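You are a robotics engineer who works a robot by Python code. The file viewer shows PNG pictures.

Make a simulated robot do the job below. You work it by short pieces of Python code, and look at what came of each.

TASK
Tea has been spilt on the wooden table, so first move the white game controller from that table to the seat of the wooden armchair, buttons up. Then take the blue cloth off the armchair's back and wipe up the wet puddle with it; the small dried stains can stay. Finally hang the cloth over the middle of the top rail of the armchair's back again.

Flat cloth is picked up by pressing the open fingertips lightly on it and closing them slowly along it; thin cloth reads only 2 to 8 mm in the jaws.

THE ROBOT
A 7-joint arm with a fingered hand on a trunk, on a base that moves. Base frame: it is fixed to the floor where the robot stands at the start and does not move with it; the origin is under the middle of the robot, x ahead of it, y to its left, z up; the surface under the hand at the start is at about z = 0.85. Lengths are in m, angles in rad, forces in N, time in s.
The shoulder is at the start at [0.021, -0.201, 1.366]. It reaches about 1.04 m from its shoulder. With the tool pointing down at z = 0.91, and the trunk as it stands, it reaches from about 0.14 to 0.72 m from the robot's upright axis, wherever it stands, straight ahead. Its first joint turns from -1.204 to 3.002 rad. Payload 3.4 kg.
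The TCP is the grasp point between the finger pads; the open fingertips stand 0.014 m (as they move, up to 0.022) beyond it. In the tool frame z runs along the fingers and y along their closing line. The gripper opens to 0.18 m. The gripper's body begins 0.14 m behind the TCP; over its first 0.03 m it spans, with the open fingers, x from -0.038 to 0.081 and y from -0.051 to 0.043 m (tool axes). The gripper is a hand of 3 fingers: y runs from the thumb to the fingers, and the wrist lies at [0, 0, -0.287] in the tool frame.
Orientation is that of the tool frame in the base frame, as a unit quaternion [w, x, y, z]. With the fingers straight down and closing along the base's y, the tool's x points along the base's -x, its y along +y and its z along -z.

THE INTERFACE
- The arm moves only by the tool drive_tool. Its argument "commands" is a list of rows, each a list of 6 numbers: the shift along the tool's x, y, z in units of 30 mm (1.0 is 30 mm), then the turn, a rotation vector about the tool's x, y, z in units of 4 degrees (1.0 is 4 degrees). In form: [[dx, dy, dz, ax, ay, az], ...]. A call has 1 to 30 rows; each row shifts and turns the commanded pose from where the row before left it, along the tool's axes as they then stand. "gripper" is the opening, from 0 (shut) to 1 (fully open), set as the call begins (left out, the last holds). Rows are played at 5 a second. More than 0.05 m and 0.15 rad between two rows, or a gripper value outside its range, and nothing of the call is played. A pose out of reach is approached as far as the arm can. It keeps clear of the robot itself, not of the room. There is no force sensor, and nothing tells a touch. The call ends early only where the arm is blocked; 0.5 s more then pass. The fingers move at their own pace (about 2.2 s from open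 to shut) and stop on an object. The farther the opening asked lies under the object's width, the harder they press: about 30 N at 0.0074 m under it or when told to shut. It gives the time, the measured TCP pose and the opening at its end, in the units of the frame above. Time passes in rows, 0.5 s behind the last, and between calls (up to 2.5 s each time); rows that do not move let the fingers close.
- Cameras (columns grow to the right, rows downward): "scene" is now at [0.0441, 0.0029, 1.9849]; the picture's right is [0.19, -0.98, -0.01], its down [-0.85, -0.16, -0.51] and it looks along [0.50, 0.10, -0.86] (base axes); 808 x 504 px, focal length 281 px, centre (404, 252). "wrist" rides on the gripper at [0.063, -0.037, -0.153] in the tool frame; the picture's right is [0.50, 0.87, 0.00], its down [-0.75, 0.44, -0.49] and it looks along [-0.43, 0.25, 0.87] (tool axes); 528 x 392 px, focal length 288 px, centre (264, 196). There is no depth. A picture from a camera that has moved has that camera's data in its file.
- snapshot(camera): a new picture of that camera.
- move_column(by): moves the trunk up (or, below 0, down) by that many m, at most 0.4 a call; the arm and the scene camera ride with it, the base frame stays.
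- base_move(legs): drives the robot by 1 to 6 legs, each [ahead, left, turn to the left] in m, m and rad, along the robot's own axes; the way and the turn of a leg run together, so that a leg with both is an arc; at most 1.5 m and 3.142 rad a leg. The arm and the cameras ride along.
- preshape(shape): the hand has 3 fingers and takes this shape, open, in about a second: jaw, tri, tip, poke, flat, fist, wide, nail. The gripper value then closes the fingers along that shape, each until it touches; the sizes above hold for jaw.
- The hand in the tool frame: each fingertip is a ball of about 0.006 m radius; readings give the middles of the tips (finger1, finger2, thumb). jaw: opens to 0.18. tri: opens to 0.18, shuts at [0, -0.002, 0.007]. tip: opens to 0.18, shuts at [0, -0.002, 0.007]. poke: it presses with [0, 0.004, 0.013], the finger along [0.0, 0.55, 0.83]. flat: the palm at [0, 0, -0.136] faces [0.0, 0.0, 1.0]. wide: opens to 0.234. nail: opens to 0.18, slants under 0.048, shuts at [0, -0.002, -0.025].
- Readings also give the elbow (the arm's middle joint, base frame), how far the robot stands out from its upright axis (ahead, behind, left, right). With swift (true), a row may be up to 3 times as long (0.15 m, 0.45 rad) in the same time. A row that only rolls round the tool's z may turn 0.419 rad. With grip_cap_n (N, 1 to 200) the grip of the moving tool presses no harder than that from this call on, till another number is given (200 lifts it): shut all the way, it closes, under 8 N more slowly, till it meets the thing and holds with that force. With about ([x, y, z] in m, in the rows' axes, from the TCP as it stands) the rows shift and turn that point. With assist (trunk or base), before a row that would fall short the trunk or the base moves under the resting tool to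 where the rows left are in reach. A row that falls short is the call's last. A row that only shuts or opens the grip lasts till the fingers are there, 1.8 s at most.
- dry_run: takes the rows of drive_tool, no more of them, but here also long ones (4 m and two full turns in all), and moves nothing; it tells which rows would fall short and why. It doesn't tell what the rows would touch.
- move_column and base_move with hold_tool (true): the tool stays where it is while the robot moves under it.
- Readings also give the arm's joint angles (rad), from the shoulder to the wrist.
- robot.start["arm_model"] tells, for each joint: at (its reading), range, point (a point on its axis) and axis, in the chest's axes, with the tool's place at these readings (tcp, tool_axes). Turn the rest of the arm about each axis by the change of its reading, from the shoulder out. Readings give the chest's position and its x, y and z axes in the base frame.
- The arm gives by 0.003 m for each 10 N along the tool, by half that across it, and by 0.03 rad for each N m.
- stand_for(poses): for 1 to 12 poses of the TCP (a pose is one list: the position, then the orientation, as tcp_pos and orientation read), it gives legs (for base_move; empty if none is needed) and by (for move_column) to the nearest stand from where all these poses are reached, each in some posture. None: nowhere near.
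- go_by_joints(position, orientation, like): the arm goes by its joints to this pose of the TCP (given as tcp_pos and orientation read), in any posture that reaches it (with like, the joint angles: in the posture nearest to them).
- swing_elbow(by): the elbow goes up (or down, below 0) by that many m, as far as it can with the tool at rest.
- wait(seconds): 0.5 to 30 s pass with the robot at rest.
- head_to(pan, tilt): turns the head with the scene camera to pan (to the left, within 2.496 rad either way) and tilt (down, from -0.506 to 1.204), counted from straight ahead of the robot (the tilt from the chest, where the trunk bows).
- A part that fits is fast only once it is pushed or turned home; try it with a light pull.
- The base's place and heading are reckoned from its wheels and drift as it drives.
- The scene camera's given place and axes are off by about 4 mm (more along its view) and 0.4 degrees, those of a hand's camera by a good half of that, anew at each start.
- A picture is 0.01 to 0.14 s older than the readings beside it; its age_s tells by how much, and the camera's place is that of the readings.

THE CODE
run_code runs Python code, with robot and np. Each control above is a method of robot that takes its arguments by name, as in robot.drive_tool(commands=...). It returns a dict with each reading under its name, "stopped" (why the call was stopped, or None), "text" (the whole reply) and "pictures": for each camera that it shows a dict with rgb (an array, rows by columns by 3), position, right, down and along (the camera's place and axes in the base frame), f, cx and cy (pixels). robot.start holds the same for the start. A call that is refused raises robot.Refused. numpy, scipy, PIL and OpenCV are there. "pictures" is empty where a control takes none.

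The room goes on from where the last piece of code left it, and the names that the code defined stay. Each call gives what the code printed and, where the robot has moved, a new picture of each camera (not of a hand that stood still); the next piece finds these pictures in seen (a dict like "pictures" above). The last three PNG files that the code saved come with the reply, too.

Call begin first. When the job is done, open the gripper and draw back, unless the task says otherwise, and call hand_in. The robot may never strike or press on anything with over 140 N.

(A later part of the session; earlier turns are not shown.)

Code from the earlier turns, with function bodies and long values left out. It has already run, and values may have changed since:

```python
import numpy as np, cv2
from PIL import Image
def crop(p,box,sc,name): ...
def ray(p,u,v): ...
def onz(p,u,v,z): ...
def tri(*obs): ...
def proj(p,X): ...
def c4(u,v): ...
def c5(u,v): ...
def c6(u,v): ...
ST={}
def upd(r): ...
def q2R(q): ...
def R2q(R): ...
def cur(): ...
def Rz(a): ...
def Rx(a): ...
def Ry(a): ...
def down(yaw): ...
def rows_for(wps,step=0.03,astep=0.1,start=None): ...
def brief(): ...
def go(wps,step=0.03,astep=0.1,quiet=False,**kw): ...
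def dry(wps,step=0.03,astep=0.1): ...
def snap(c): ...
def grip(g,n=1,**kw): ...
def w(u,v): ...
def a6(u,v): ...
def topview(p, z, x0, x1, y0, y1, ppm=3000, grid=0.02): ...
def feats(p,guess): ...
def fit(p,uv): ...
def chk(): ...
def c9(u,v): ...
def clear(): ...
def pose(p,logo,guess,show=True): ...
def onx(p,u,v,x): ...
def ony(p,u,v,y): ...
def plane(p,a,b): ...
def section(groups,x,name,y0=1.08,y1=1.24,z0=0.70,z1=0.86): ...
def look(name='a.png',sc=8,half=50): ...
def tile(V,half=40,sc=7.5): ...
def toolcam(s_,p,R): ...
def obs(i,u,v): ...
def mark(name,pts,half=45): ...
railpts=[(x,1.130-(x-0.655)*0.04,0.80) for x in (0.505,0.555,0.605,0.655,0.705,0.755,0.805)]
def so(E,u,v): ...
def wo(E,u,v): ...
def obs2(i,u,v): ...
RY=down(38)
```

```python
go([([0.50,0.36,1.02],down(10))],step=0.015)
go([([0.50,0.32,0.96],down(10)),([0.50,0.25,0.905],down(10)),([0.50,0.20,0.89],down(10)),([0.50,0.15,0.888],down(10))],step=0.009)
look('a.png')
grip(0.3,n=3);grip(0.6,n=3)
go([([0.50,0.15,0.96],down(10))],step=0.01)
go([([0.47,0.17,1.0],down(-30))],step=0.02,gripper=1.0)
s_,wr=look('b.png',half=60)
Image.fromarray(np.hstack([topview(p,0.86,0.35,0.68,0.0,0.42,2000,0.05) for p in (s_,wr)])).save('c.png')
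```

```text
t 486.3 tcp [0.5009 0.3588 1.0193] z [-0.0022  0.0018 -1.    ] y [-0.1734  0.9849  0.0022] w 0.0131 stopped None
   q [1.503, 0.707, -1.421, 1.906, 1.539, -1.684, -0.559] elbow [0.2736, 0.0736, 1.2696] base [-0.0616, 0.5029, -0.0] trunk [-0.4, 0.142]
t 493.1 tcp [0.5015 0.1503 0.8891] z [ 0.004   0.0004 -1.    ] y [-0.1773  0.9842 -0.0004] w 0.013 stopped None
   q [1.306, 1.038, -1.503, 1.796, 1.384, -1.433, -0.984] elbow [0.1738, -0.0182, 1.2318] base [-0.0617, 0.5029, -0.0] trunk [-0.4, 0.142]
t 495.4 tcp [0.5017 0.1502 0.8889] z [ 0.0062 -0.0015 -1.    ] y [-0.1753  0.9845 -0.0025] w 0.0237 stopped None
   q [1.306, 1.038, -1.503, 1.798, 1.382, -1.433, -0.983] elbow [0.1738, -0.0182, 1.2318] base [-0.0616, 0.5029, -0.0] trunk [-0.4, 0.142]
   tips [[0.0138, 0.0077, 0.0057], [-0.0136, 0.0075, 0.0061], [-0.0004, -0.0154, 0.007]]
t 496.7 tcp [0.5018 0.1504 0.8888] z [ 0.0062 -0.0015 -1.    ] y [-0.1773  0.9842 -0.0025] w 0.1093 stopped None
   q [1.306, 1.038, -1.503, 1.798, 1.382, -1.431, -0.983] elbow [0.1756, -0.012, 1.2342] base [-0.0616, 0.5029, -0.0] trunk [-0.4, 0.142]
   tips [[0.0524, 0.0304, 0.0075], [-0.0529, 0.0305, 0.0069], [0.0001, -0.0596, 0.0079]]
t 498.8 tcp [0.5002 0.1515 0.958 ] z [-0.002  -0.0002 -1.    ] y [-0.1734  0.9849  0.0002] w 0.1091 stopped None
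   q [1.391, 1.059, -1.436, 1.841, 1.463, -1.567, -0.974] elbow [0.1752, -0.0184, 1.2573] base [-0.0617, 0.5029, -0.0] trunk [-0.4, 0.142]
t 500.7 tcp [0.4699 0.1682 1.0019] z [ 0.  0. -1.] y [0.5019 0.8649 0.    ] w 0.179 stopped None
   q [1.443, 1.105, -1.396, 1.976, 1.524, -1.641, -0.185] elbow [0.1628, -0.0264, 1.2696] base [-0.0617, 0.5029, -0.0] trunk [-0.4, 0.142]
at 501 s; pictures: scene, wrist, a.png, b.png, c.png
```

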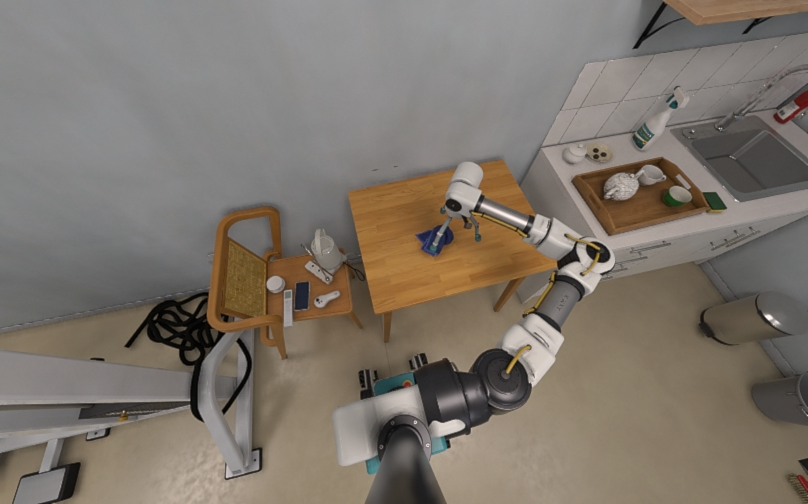

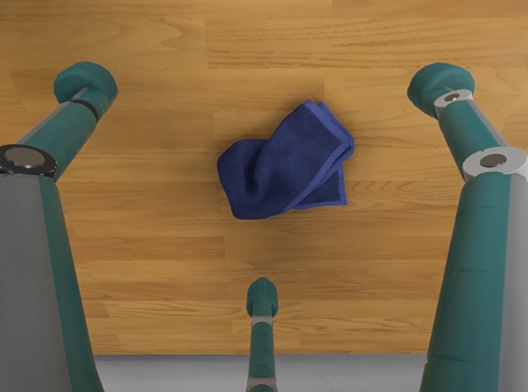

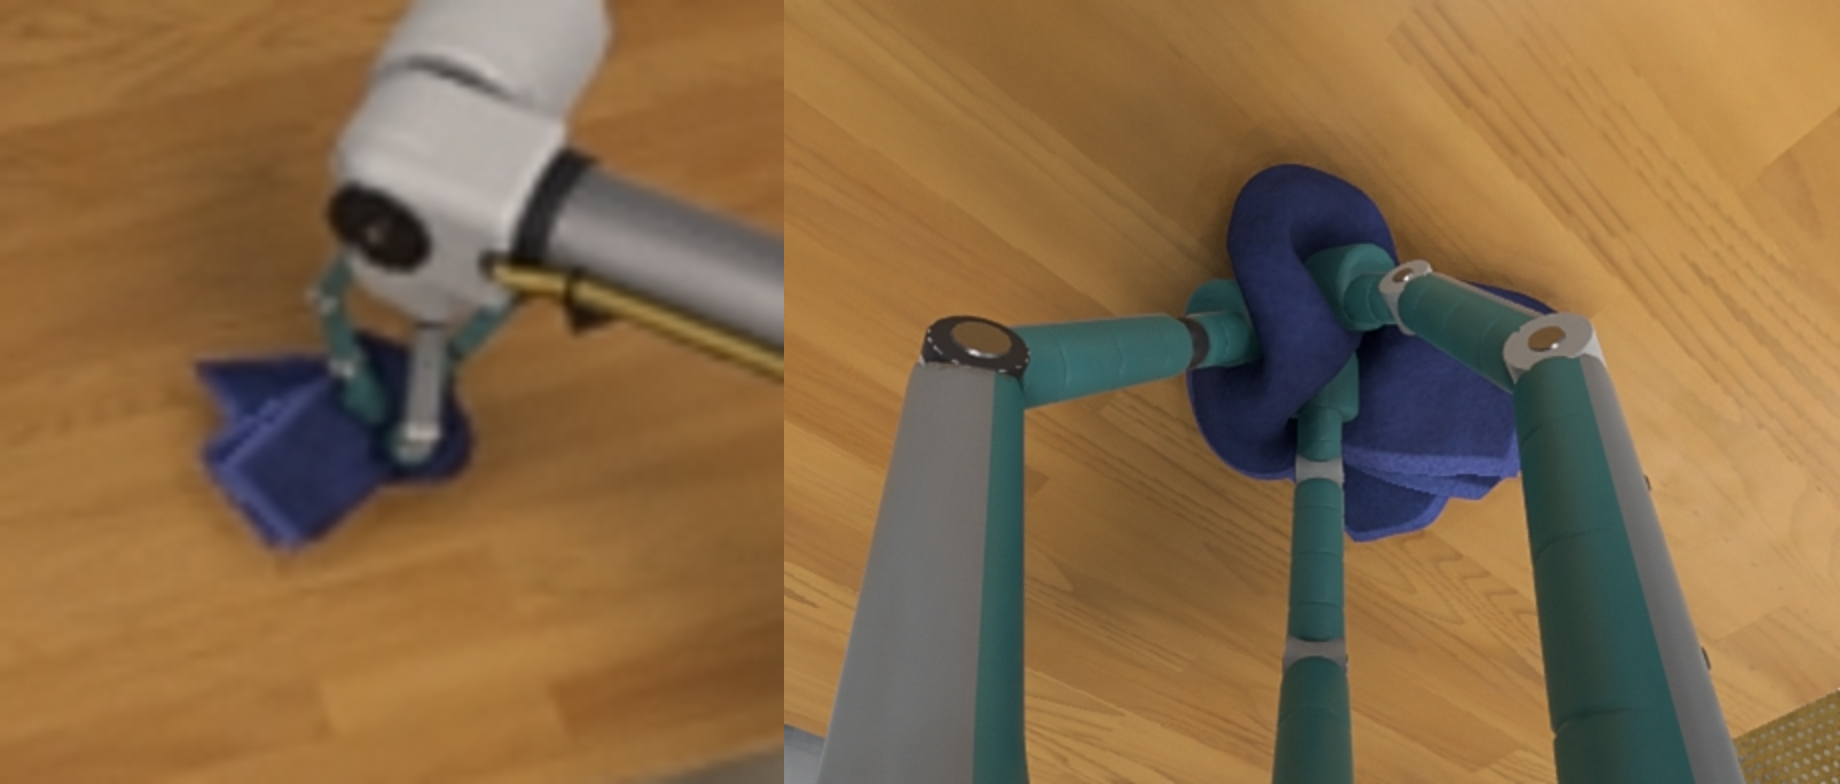

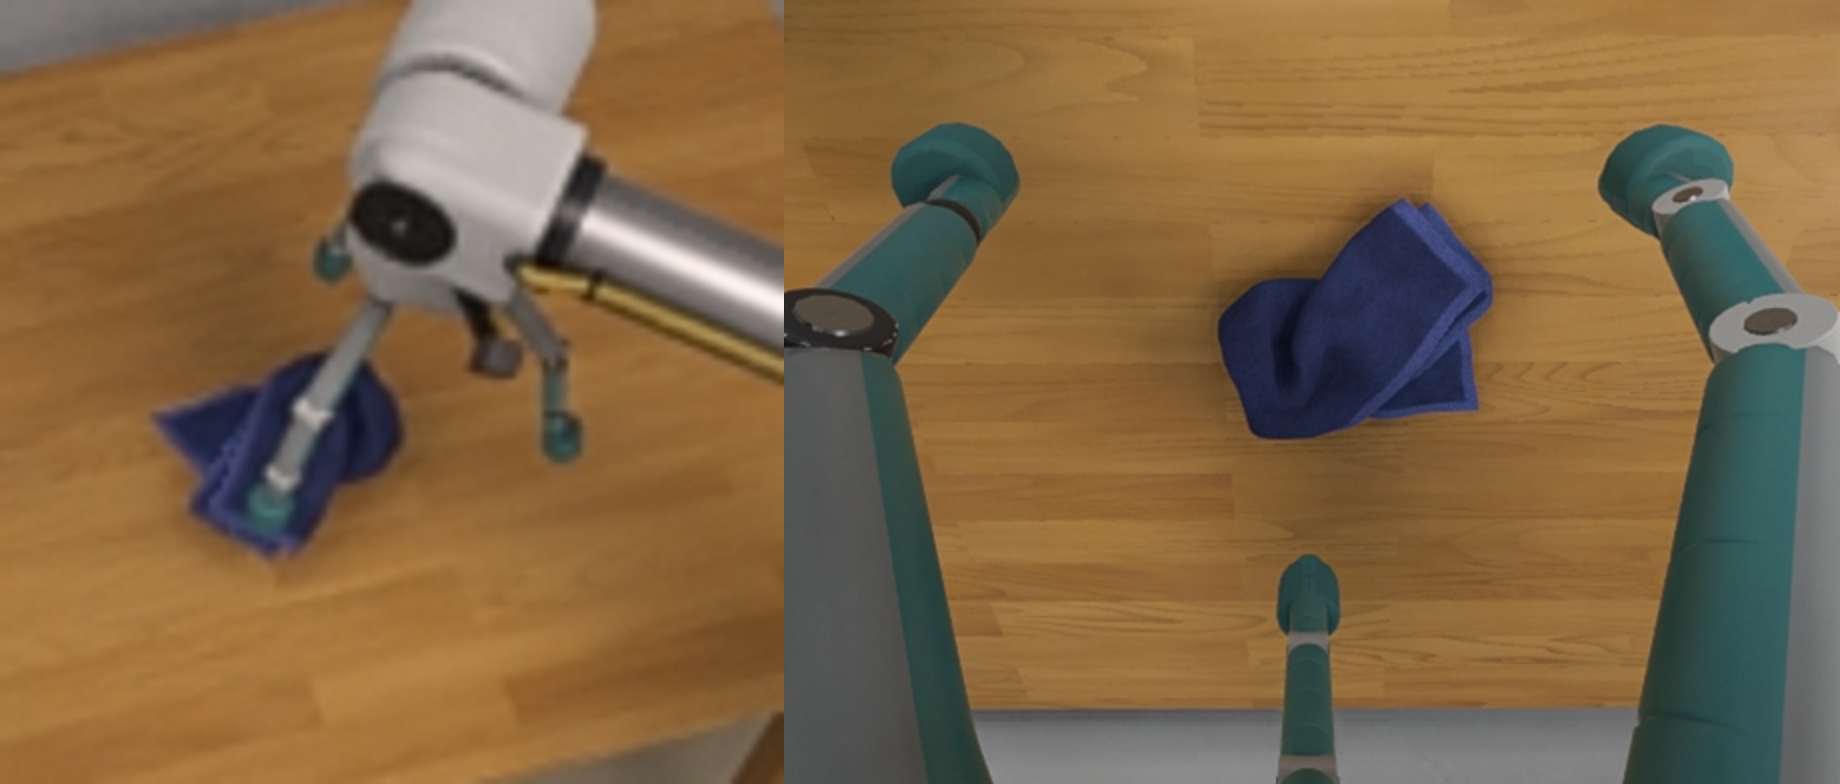

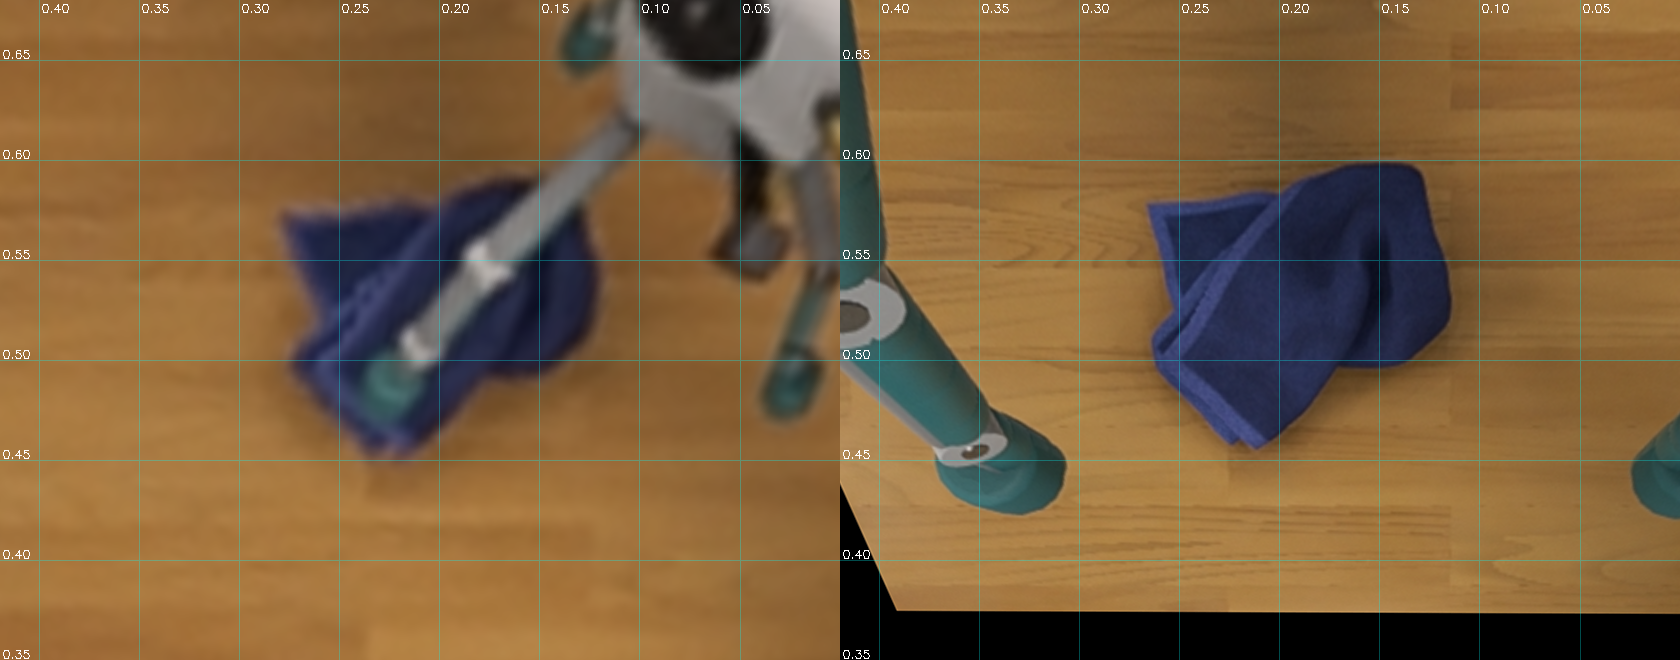

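```python
def bright(p,box,sc,g=0.65):
    im=p['rgb'][box[1]:box[3],box[0]:box[2]].astype(float);im=(255*(im/255)**g).astype(np.uint8)
    return np.array(Image.fromarray(im).resize((int(im.shape[1]*sc),int(im.shape[0]*sc)),Image.BICUBIC))
T0=wr
go([([0.46,0.21,0.93],down(-40))],step=0.02);T1=snap('wrist')
go([([0.48,0.27,0.93],down(-110))],step=0.02);T2=snap('wrist')
go([([0.48,0.17,0.93],down(30))],step=0.02,astep=0.12);T3=snap('wrist')
for nm,p in (('a.png',T1),('b.png',T2),('c.png',T3)): Image.fromarray(bright(p,(110,20,420,300),4)).save(nm)
```

```text
t 502.3 tcp [0.4608 0.2106 0.9303] z [-0.0044 -0.0005 -1.    ] y [ 0.644   0.765  -0.0032] w 0.179 stopped None
   q [1.316, 1.047, -1.452, 2.012, 1.398, -1.529, 0.087] elbow [0.1718, -0.0187, 1.2432] base [-0.0616, 0.5029, -0.0] trunk [-0.4, 0.142]
t 505.5 tcp [0.4796 0.2695 0.9309] z [ 0.0012 -0.0016 -1.    ] y [ 0.9409 -0.3386  0.0016] w 0.179 stopped None
   q [1.321, 0.909, -1.436, 1.974, 1.388, -1.566, 1.395] elbow [0.216, 0.017, 1.2281] base [-0.0616, 0.5029, -0.0] trunk [-0.4, 0.142]
t 510.2 tcp [0.48   0.1708 0.9303] z [-0.001   0.0039 -1.    ] y [-0.5003  0.8659  0.0039] w 0.179 stopped None
   q [1.365, 1.075, -1.489, 1.92, 1.433, -1.501, -1.255] elbow [0.1703, -0.0225, 1.2483] base [-0.0617, 0.5029, -0.0] trunk [-0.4, 0.142]
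at 510 s; pictures: scene, wrist, a.png, b.png, c.png
```

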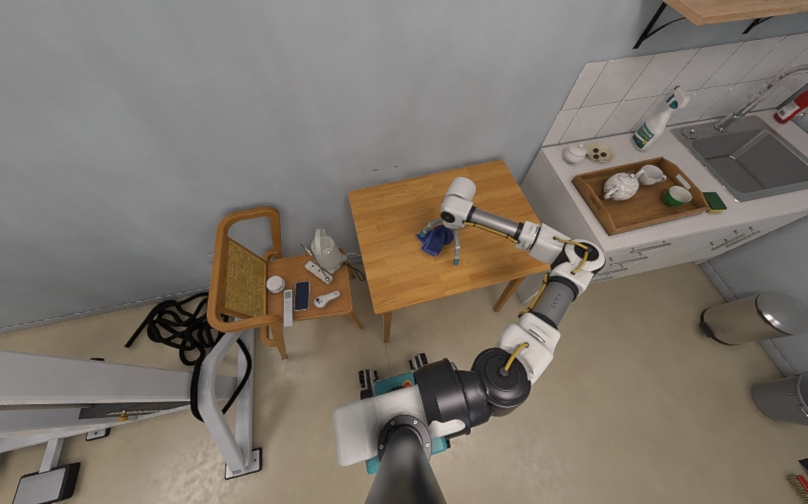

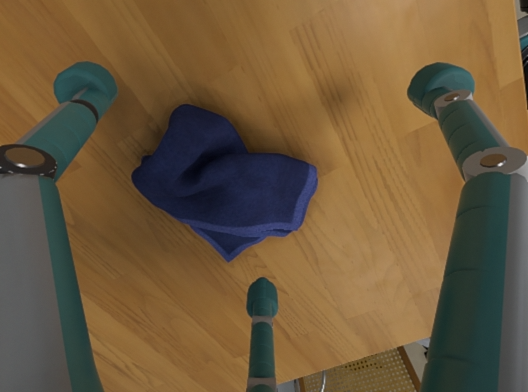

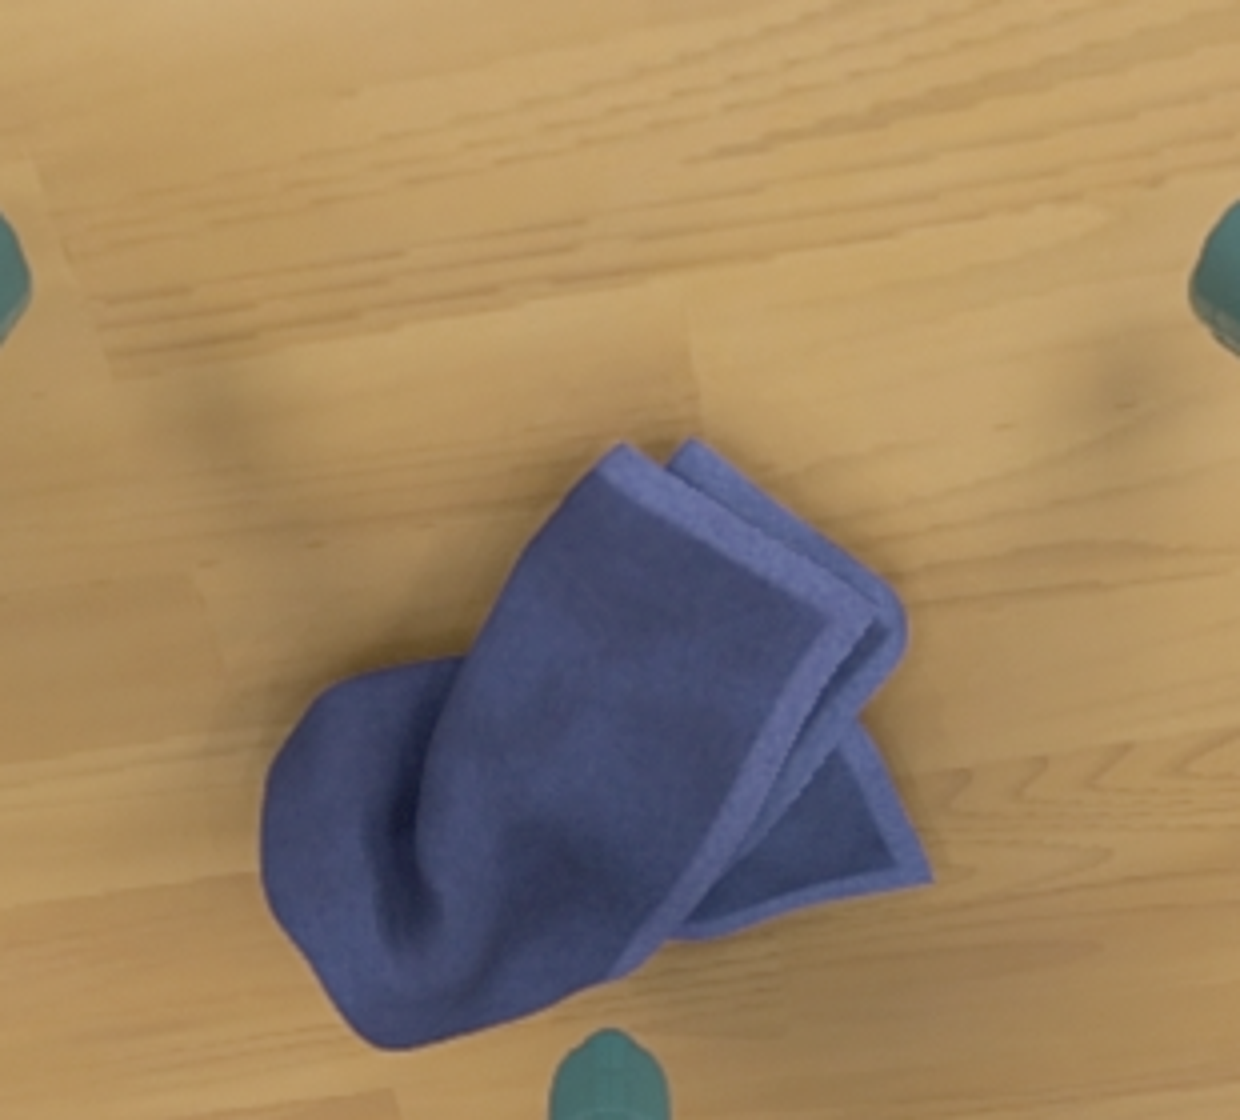

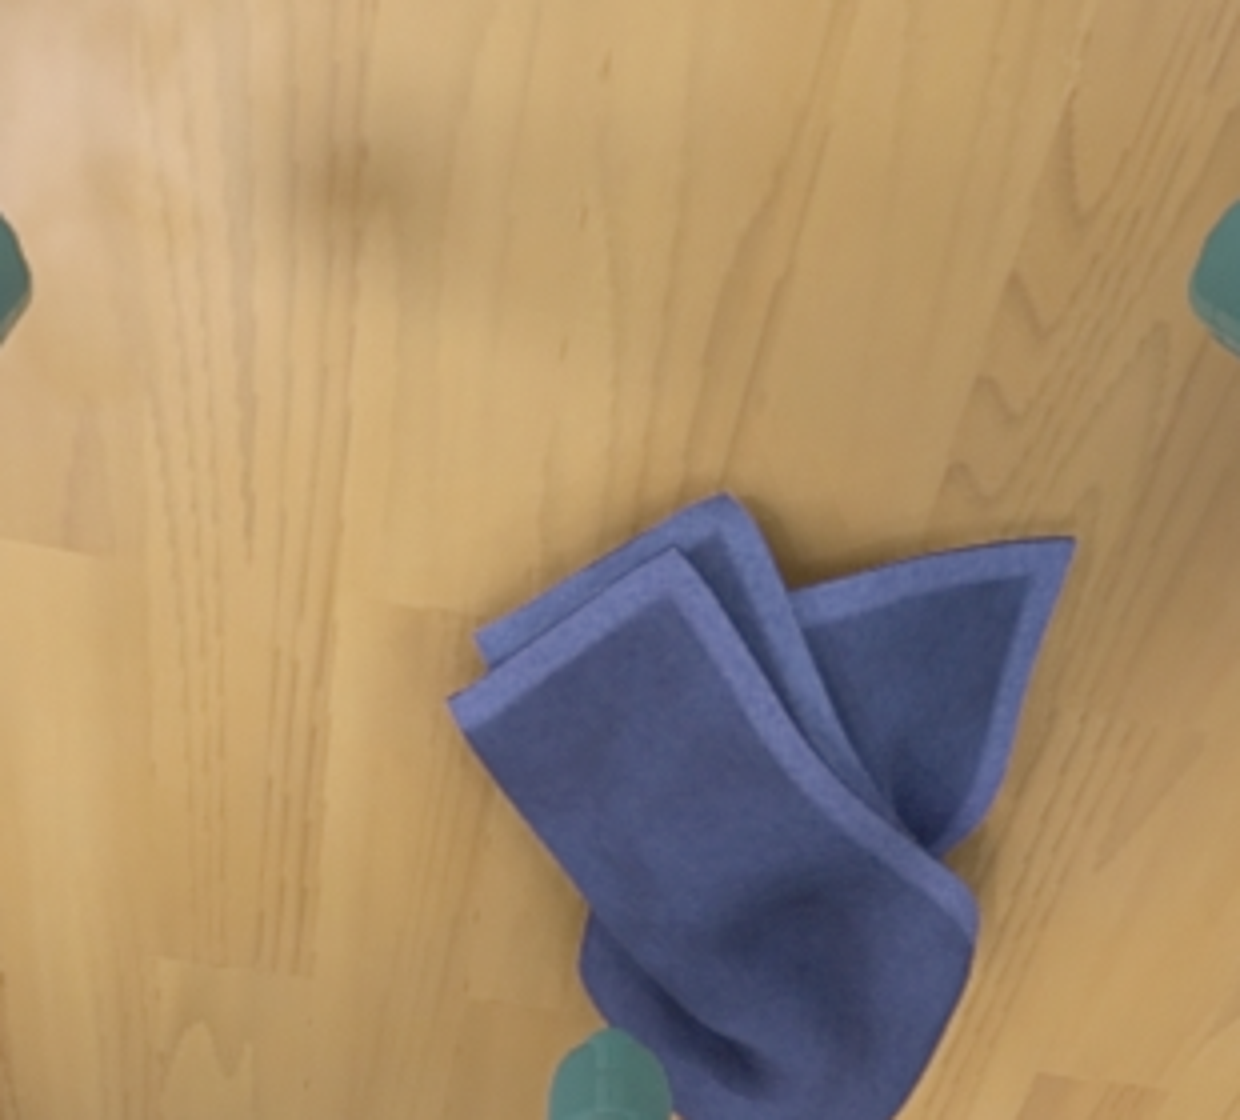

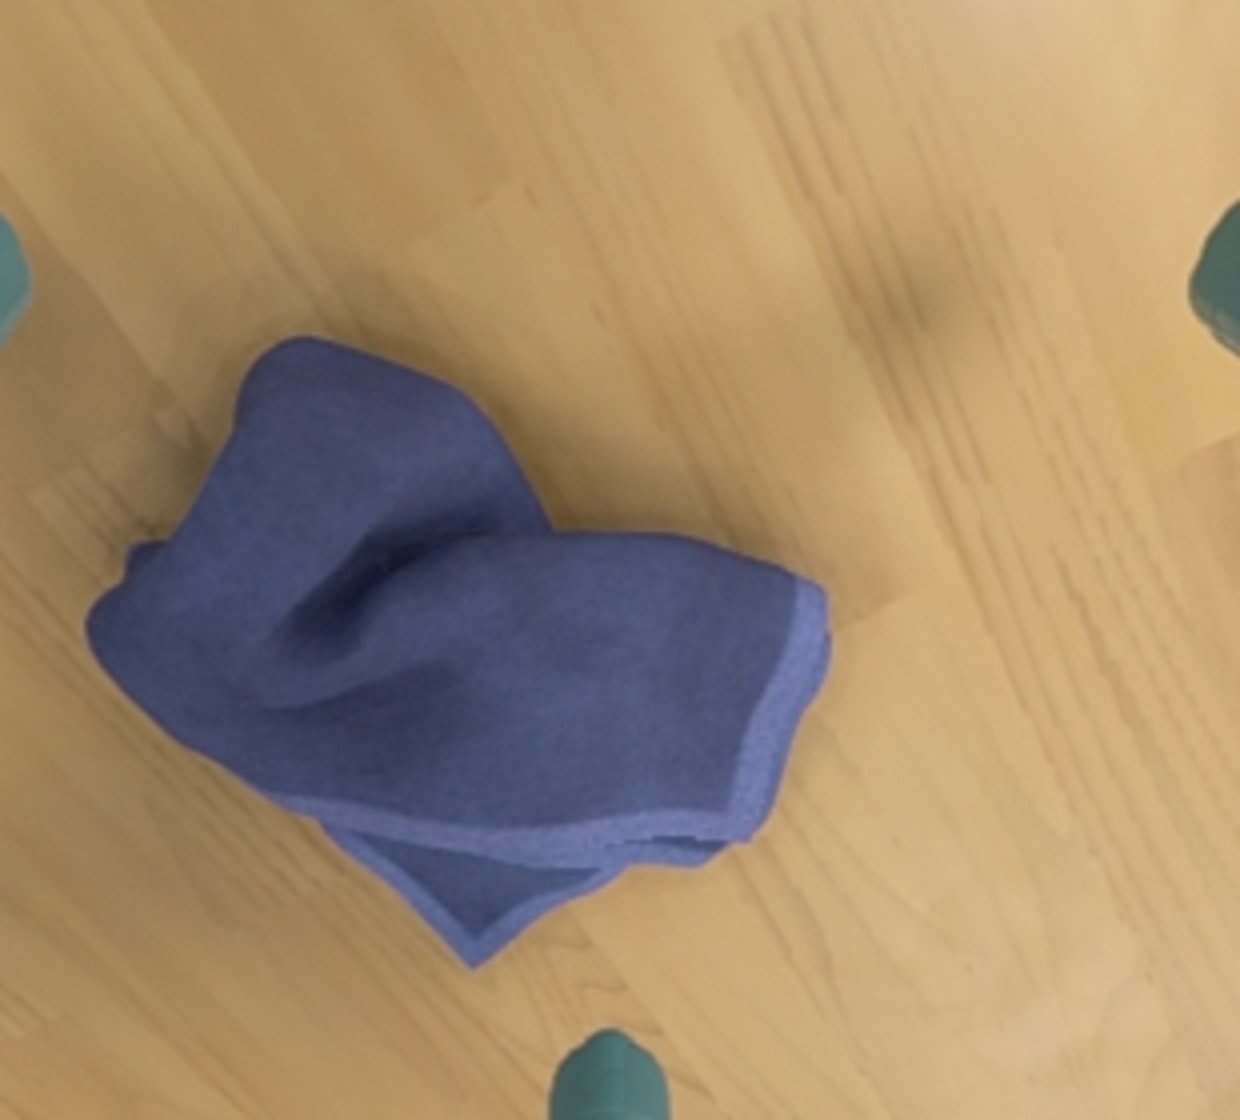

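```python
def t4(p,u,v): return (p,110+u/4,20+v/4)
P={'topL':[t4(T1,622,443),t4(T2,447,699),t4(T3,826,592)],
'topR':[t4(T1,877,607),t4(T2,673,547),t4(T3,750,842)],
'secL':[t4(T1,692,438),t4(T2,474,633)],
'secR':[t4(T1,908,620),t4(T2,728,492)],
'F':[t4(T1,933,882),t4(T2,1076,538),t4(T3,474,968)],
'top_hemL_in':[t4(T1,598,472),t4(T2,467,737),t4(T3,795,575)],
'top_in':[t4(T1,832,617),t4(T2,675,595),t4(T3,728,810)],
'F_in':[t4(T1,897,870),t4(T2,1032,575),t4(T3,482,935)],
'wood':[t4(T1,695,400),t4(T2,440,610)]}
for k,v in P.items(): print(k,*tri(*v))
Image.fromarray(np.hstack([(255*(topview(p,0.862,0.42,0.62,0.09,0.30,3000,0.02)/255.)**0.7).astype(np.uint8) for p in (T1,T2,T3)])).save('a.png')
```

```text
topL [0.4536 0.2137 0.8639] [0.001  0.0009 0.001 ]
topR [0.4946 0.2592 0.8694] [0.001  0.001  0.0012]
secL [0.4569 0.2267 0.8554] [0.0006 0.0006]
secR [0.5051 0.2675 0.8547] [0.0009 0.0009]
F [0.5798 0.2704 0.8542] [0.0008 0.0009 0.001 ]
top_hemL_in [0.4582 0.2069 0.8655] [0.0005 0.0004 0.0002]
top_in [0.496  0.2495 0.8687] [0.0007 0.0004 0.0004]
F_in [0.5722 0.2613 0.856 ] [0.0009 0.0006 0.0005]
wood [0.4495 0.2289 0.8525] [0.0015 0.0015]
at 510 s; pictures: a.png
```

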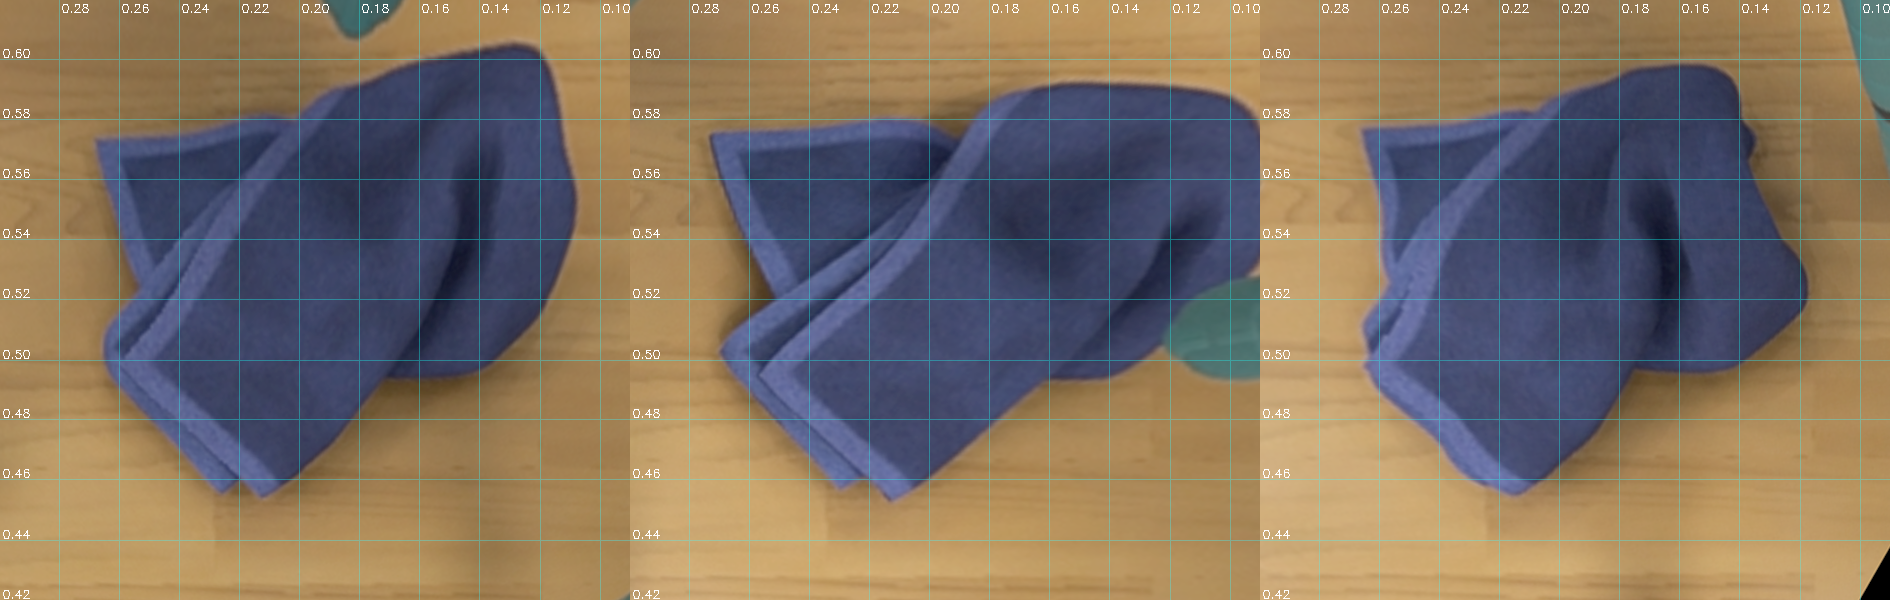

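```python
RG=down(-134)
go([([0.486,0.226,0.935],down(-50)),([0.486,0.226,0.92],RG)],astep=0.13,gripper=0.58)
go([([0.486,0.226,0.89],RG)],step=0.008)
a=snap('wrist')
go([([0.486,0.226,0.873],RG)],step=0.004)
b=snap('wrist')
Image.fromarray(np.hstack([bright(a,(80,20,460,340),2.4),bright(b,(80,20,460,340),2.4)])).save('a.png')
```

```text
t 515.4 tcp [0.4861 0.2241 0.9186] z [ 0.0016 -0.0037 -1.    ] y [ 0.7212 -0.6927  0.0037] w 0.1051 stopped None
   q [1.285, 0.97, -1.41, 1.934, 1.374, -1.55, 1.712] elbow [0.1968, -0.0006, 1.2208] base [-0.0616, 0.5029, -0.0] trunk [-0.4, 0.142]
t 516.6 tcp [0.4852 0.2275 0.8899] z [-0.0011 -0.0026 -1.    ] y [ 0.72   -0.694   0.0011] w 0.1051 stopped None
   q [1.239, 0.956, -1.426, 1.913, 1.332, -1.508, 1.71] elbow [0.196, 0.0051, 1.2104] base [-0.0616, 0.5029, -0.0] trunk [-0.4, 0.142]
t 518.0 tcp [0.4861 0.2259 0.8736] z [-0.0011 -0.0026 -1.    ] y [ 0.72   -0.694   0.0011] w 0.1051 stopped None
   q [1.218, 0.949, -1.452, 1.887, 1.307, -1.468, 1.702] elbow [0.1973, 0.0031, 1.2078] base [-0.0616, 0.5029, -0.0] trunk [-0.4, 0.142]
at 518 s; pictures: scene, wrist, a.png
```

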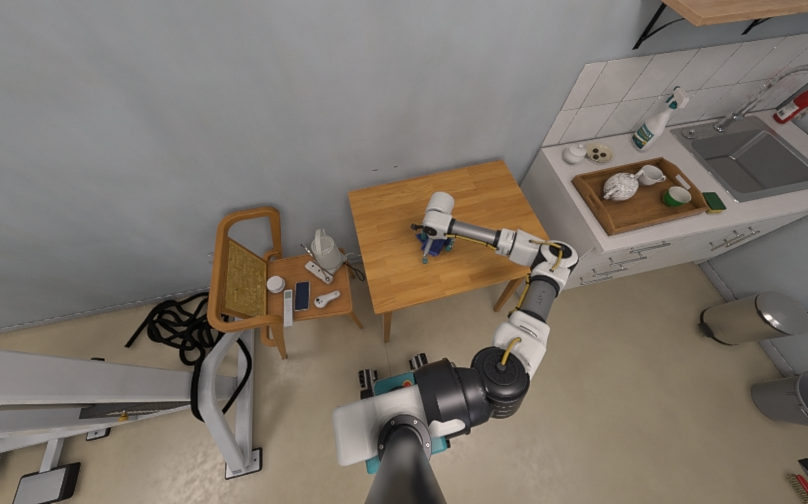

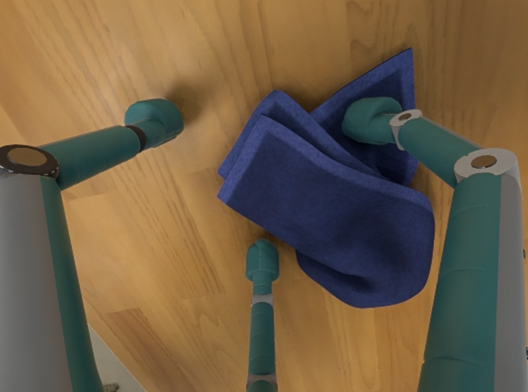

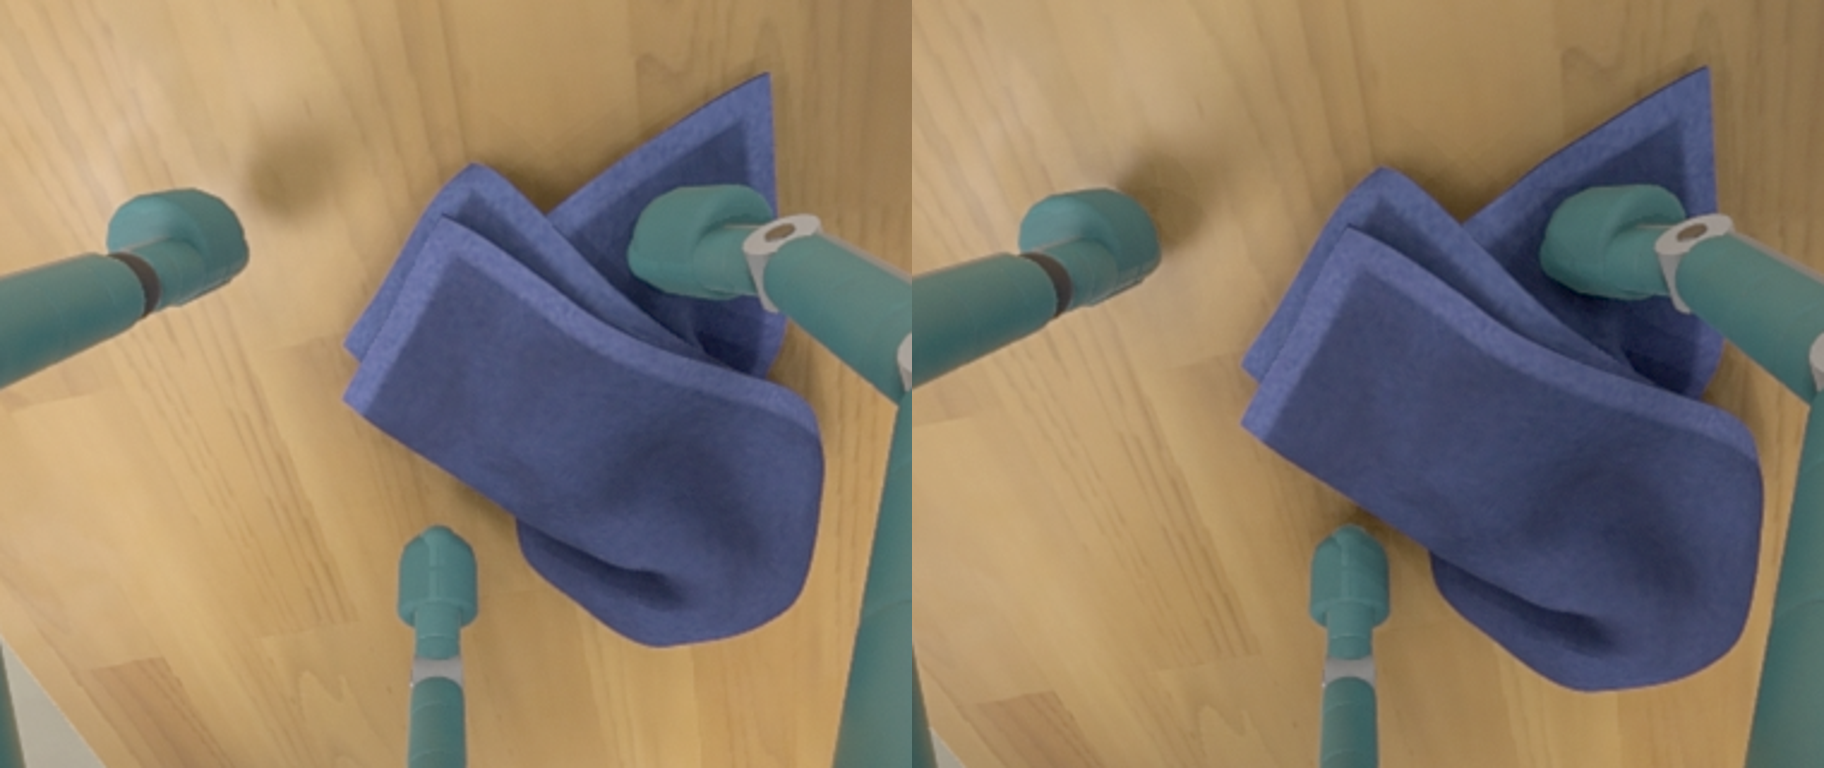

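```python
go([([0.489,0.223,0.8725],RG)],step=0.003)
ims=[]
for g,n in ((0.35,3),(0.18,3),(0.0,8)):
    grip(g,n=n,grip_cap_n=6);ims.append(bright(snap('wrist'),(120,20,440,340),2))
Image.fromarray(np.hstack(ims)).save('a.png')
```

```text
t 518.7 tcp [0.4885 0.2235 0.8726] z [ 0.0024  0.0097 -0.9999] y [ 0.7169 -0.6972 -0.005 ] w 0.1051 stopped None
   q [1.216, 0.951, -1.447, 1.874, 1.314, -1.459, 1.691] elbow [0.1969, 0.0042, 1.2071] base [-0.0616, 0.5029, -0.0] trunk [-0.4, 0.142]
t 520.5 tcp [0.4887 0.2233 0.8726] z [ 0.0024  0.0097 -0.9999] y [ 0.7169 -0.6972 -0.005 ] w 0.0633 stopped None
   q [1.216, 0.953, -1.447, 1.874, 1.314, -1.459, 1.691] elbow [0.1987, 0.0043, 1.2054] base [-0.0616, 0.5029, -0.0] trunk [-0.4, 0.142]
   tips [[0.0329, 0.0186, 0.0074], [-0.0327, 0.0194, 0.0069], [-0.0001, -0.0379, 0.0074]]
t 522.2 tcp [0.4886 0.2233 0.8728] z [ 0.0024  0.0097 -0.9999] y [ 0.7169 -0.6972 -0.005 ] w 0.0256 stopped None
   q [1.216, 0.953, -1.447, 1.874, 1.314, -1.459, 1.691] elbow [0.1987, 0.0043, 1.2054] base [-0.0616, 0.5029, -0.0] trunk [-0.4, 0.142]
   tips [[0.0172, 0.0094, 0.0069], [-0.0169, 0.009, 0.0079], [0.0, -0.0177, 0.0074]]
t 524.0 tcp [0.4886 0.2232 0.8727] z [ 0.0024  0.0097 -0.9999] y [ 0.7169 -0.6972 -0.005 ] w 0.0252 stopped None
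   q [1.216, 0.953, -1.447, 1.874, 1.314, -1.459, 1.691] elbow [0.1987, 0.0043, 1.2054] base [-0.0616, 0.5029, -0.0] trunk [-0.4, 0.142]
   tips [[0.0153, 0.0087, 0.006], [-0.0138, 0.0069, 0.0062], [0.0002, -0.0153, 0.0063]]
at 524 s; pictures: scene, wrist, a.png
```

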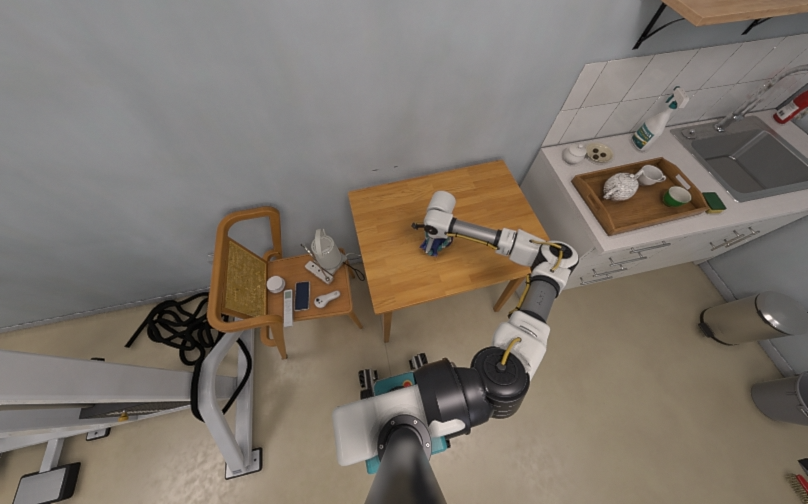

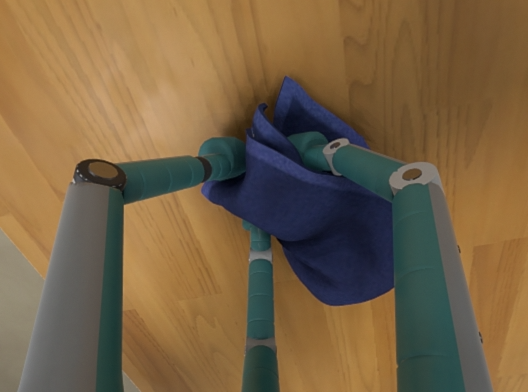

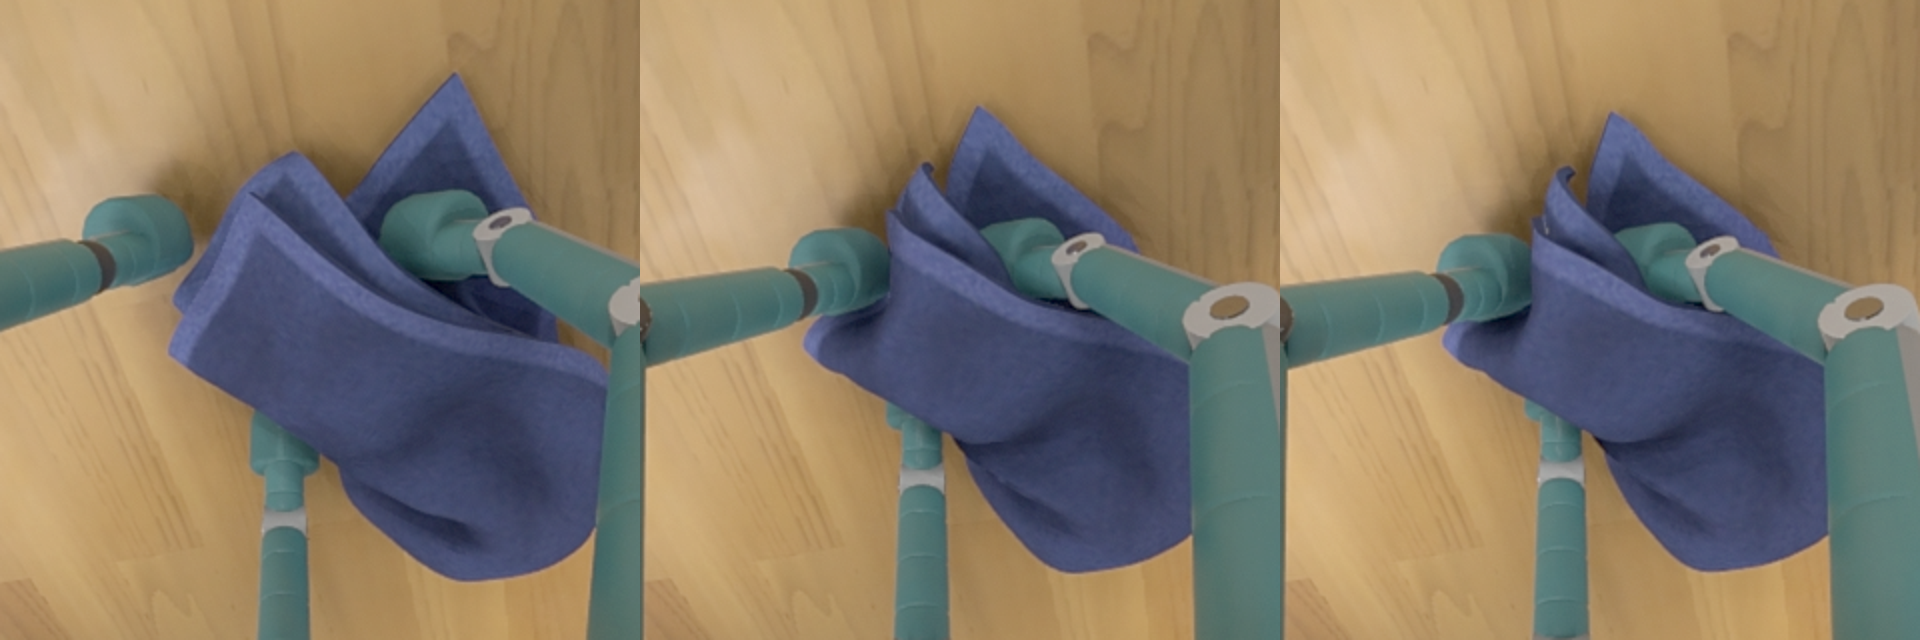

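```python
grip(0.0,n=3,grip_cap_n=18)
go([([0.50,0.21,0.93],RG)],step=0.006);look('a.png')
go([([0.53,0.17,1.03],RG)],step=0.008);look('b.png');print(ST['fingertips'])
```

```text
t 524.7 tcp [0.4887 0.2233 0.8728] z [ 0.0024  0.0097 -0.9999] y [ 0.7169 -0.6972 -0.005 ] w 0.0222 stopped None
   q [1.216, 0.953, -1.447, 1.876, 1.314, -1.459, 1.691] elbow [0.1987, 0.0043, 1.2054] base [-0.0616, 0.5029, -0.0] trunk [-0.4, 0.142]
   tips [[0.0123, 0.0065, 0.0055], [-0.0126, 0.0043, 0.0053], [0.0008, -0.0132, 0.0048]]
t 527.2 tcp [0.4999 0.2108 0.9289] z [-0.0003 -0.0045 -1.    ] y [ 0.7169 -0.6972  0.0029] w 0.0218 stopped None
   q [1.293, 0.962, -1.393, 1.871, 1.388, -1.566, 1.662] elbow [0.1976, 0.0021, 1.2291] base [-0.0616, 0.5029, -0.0] trunk [-0.4, 0.142]
t 530.8 tcp [0.5304 0.1689 1.0297] z [-0.0003 -0.0045 -1.    ] y [ 0.7169 -0.6972  0.0029] w 0.0218 stopped None
   q [1.459, 0.962, -1.328, 1.751, 1.518, -1.726, 1.543] elbow [0.2053, 0.0016, 1.2687] base [-0.0616, 0.5029, -0.0] trunk [-0.4, 0.142]
[[0.0123, 0.0065, 0.0055], [-0.0126, 0.0043, 0.0053], [-0.0006, -0.0111, 0.005]]
at 531 s; pictures: scene, wrist, a.png, b.png
```

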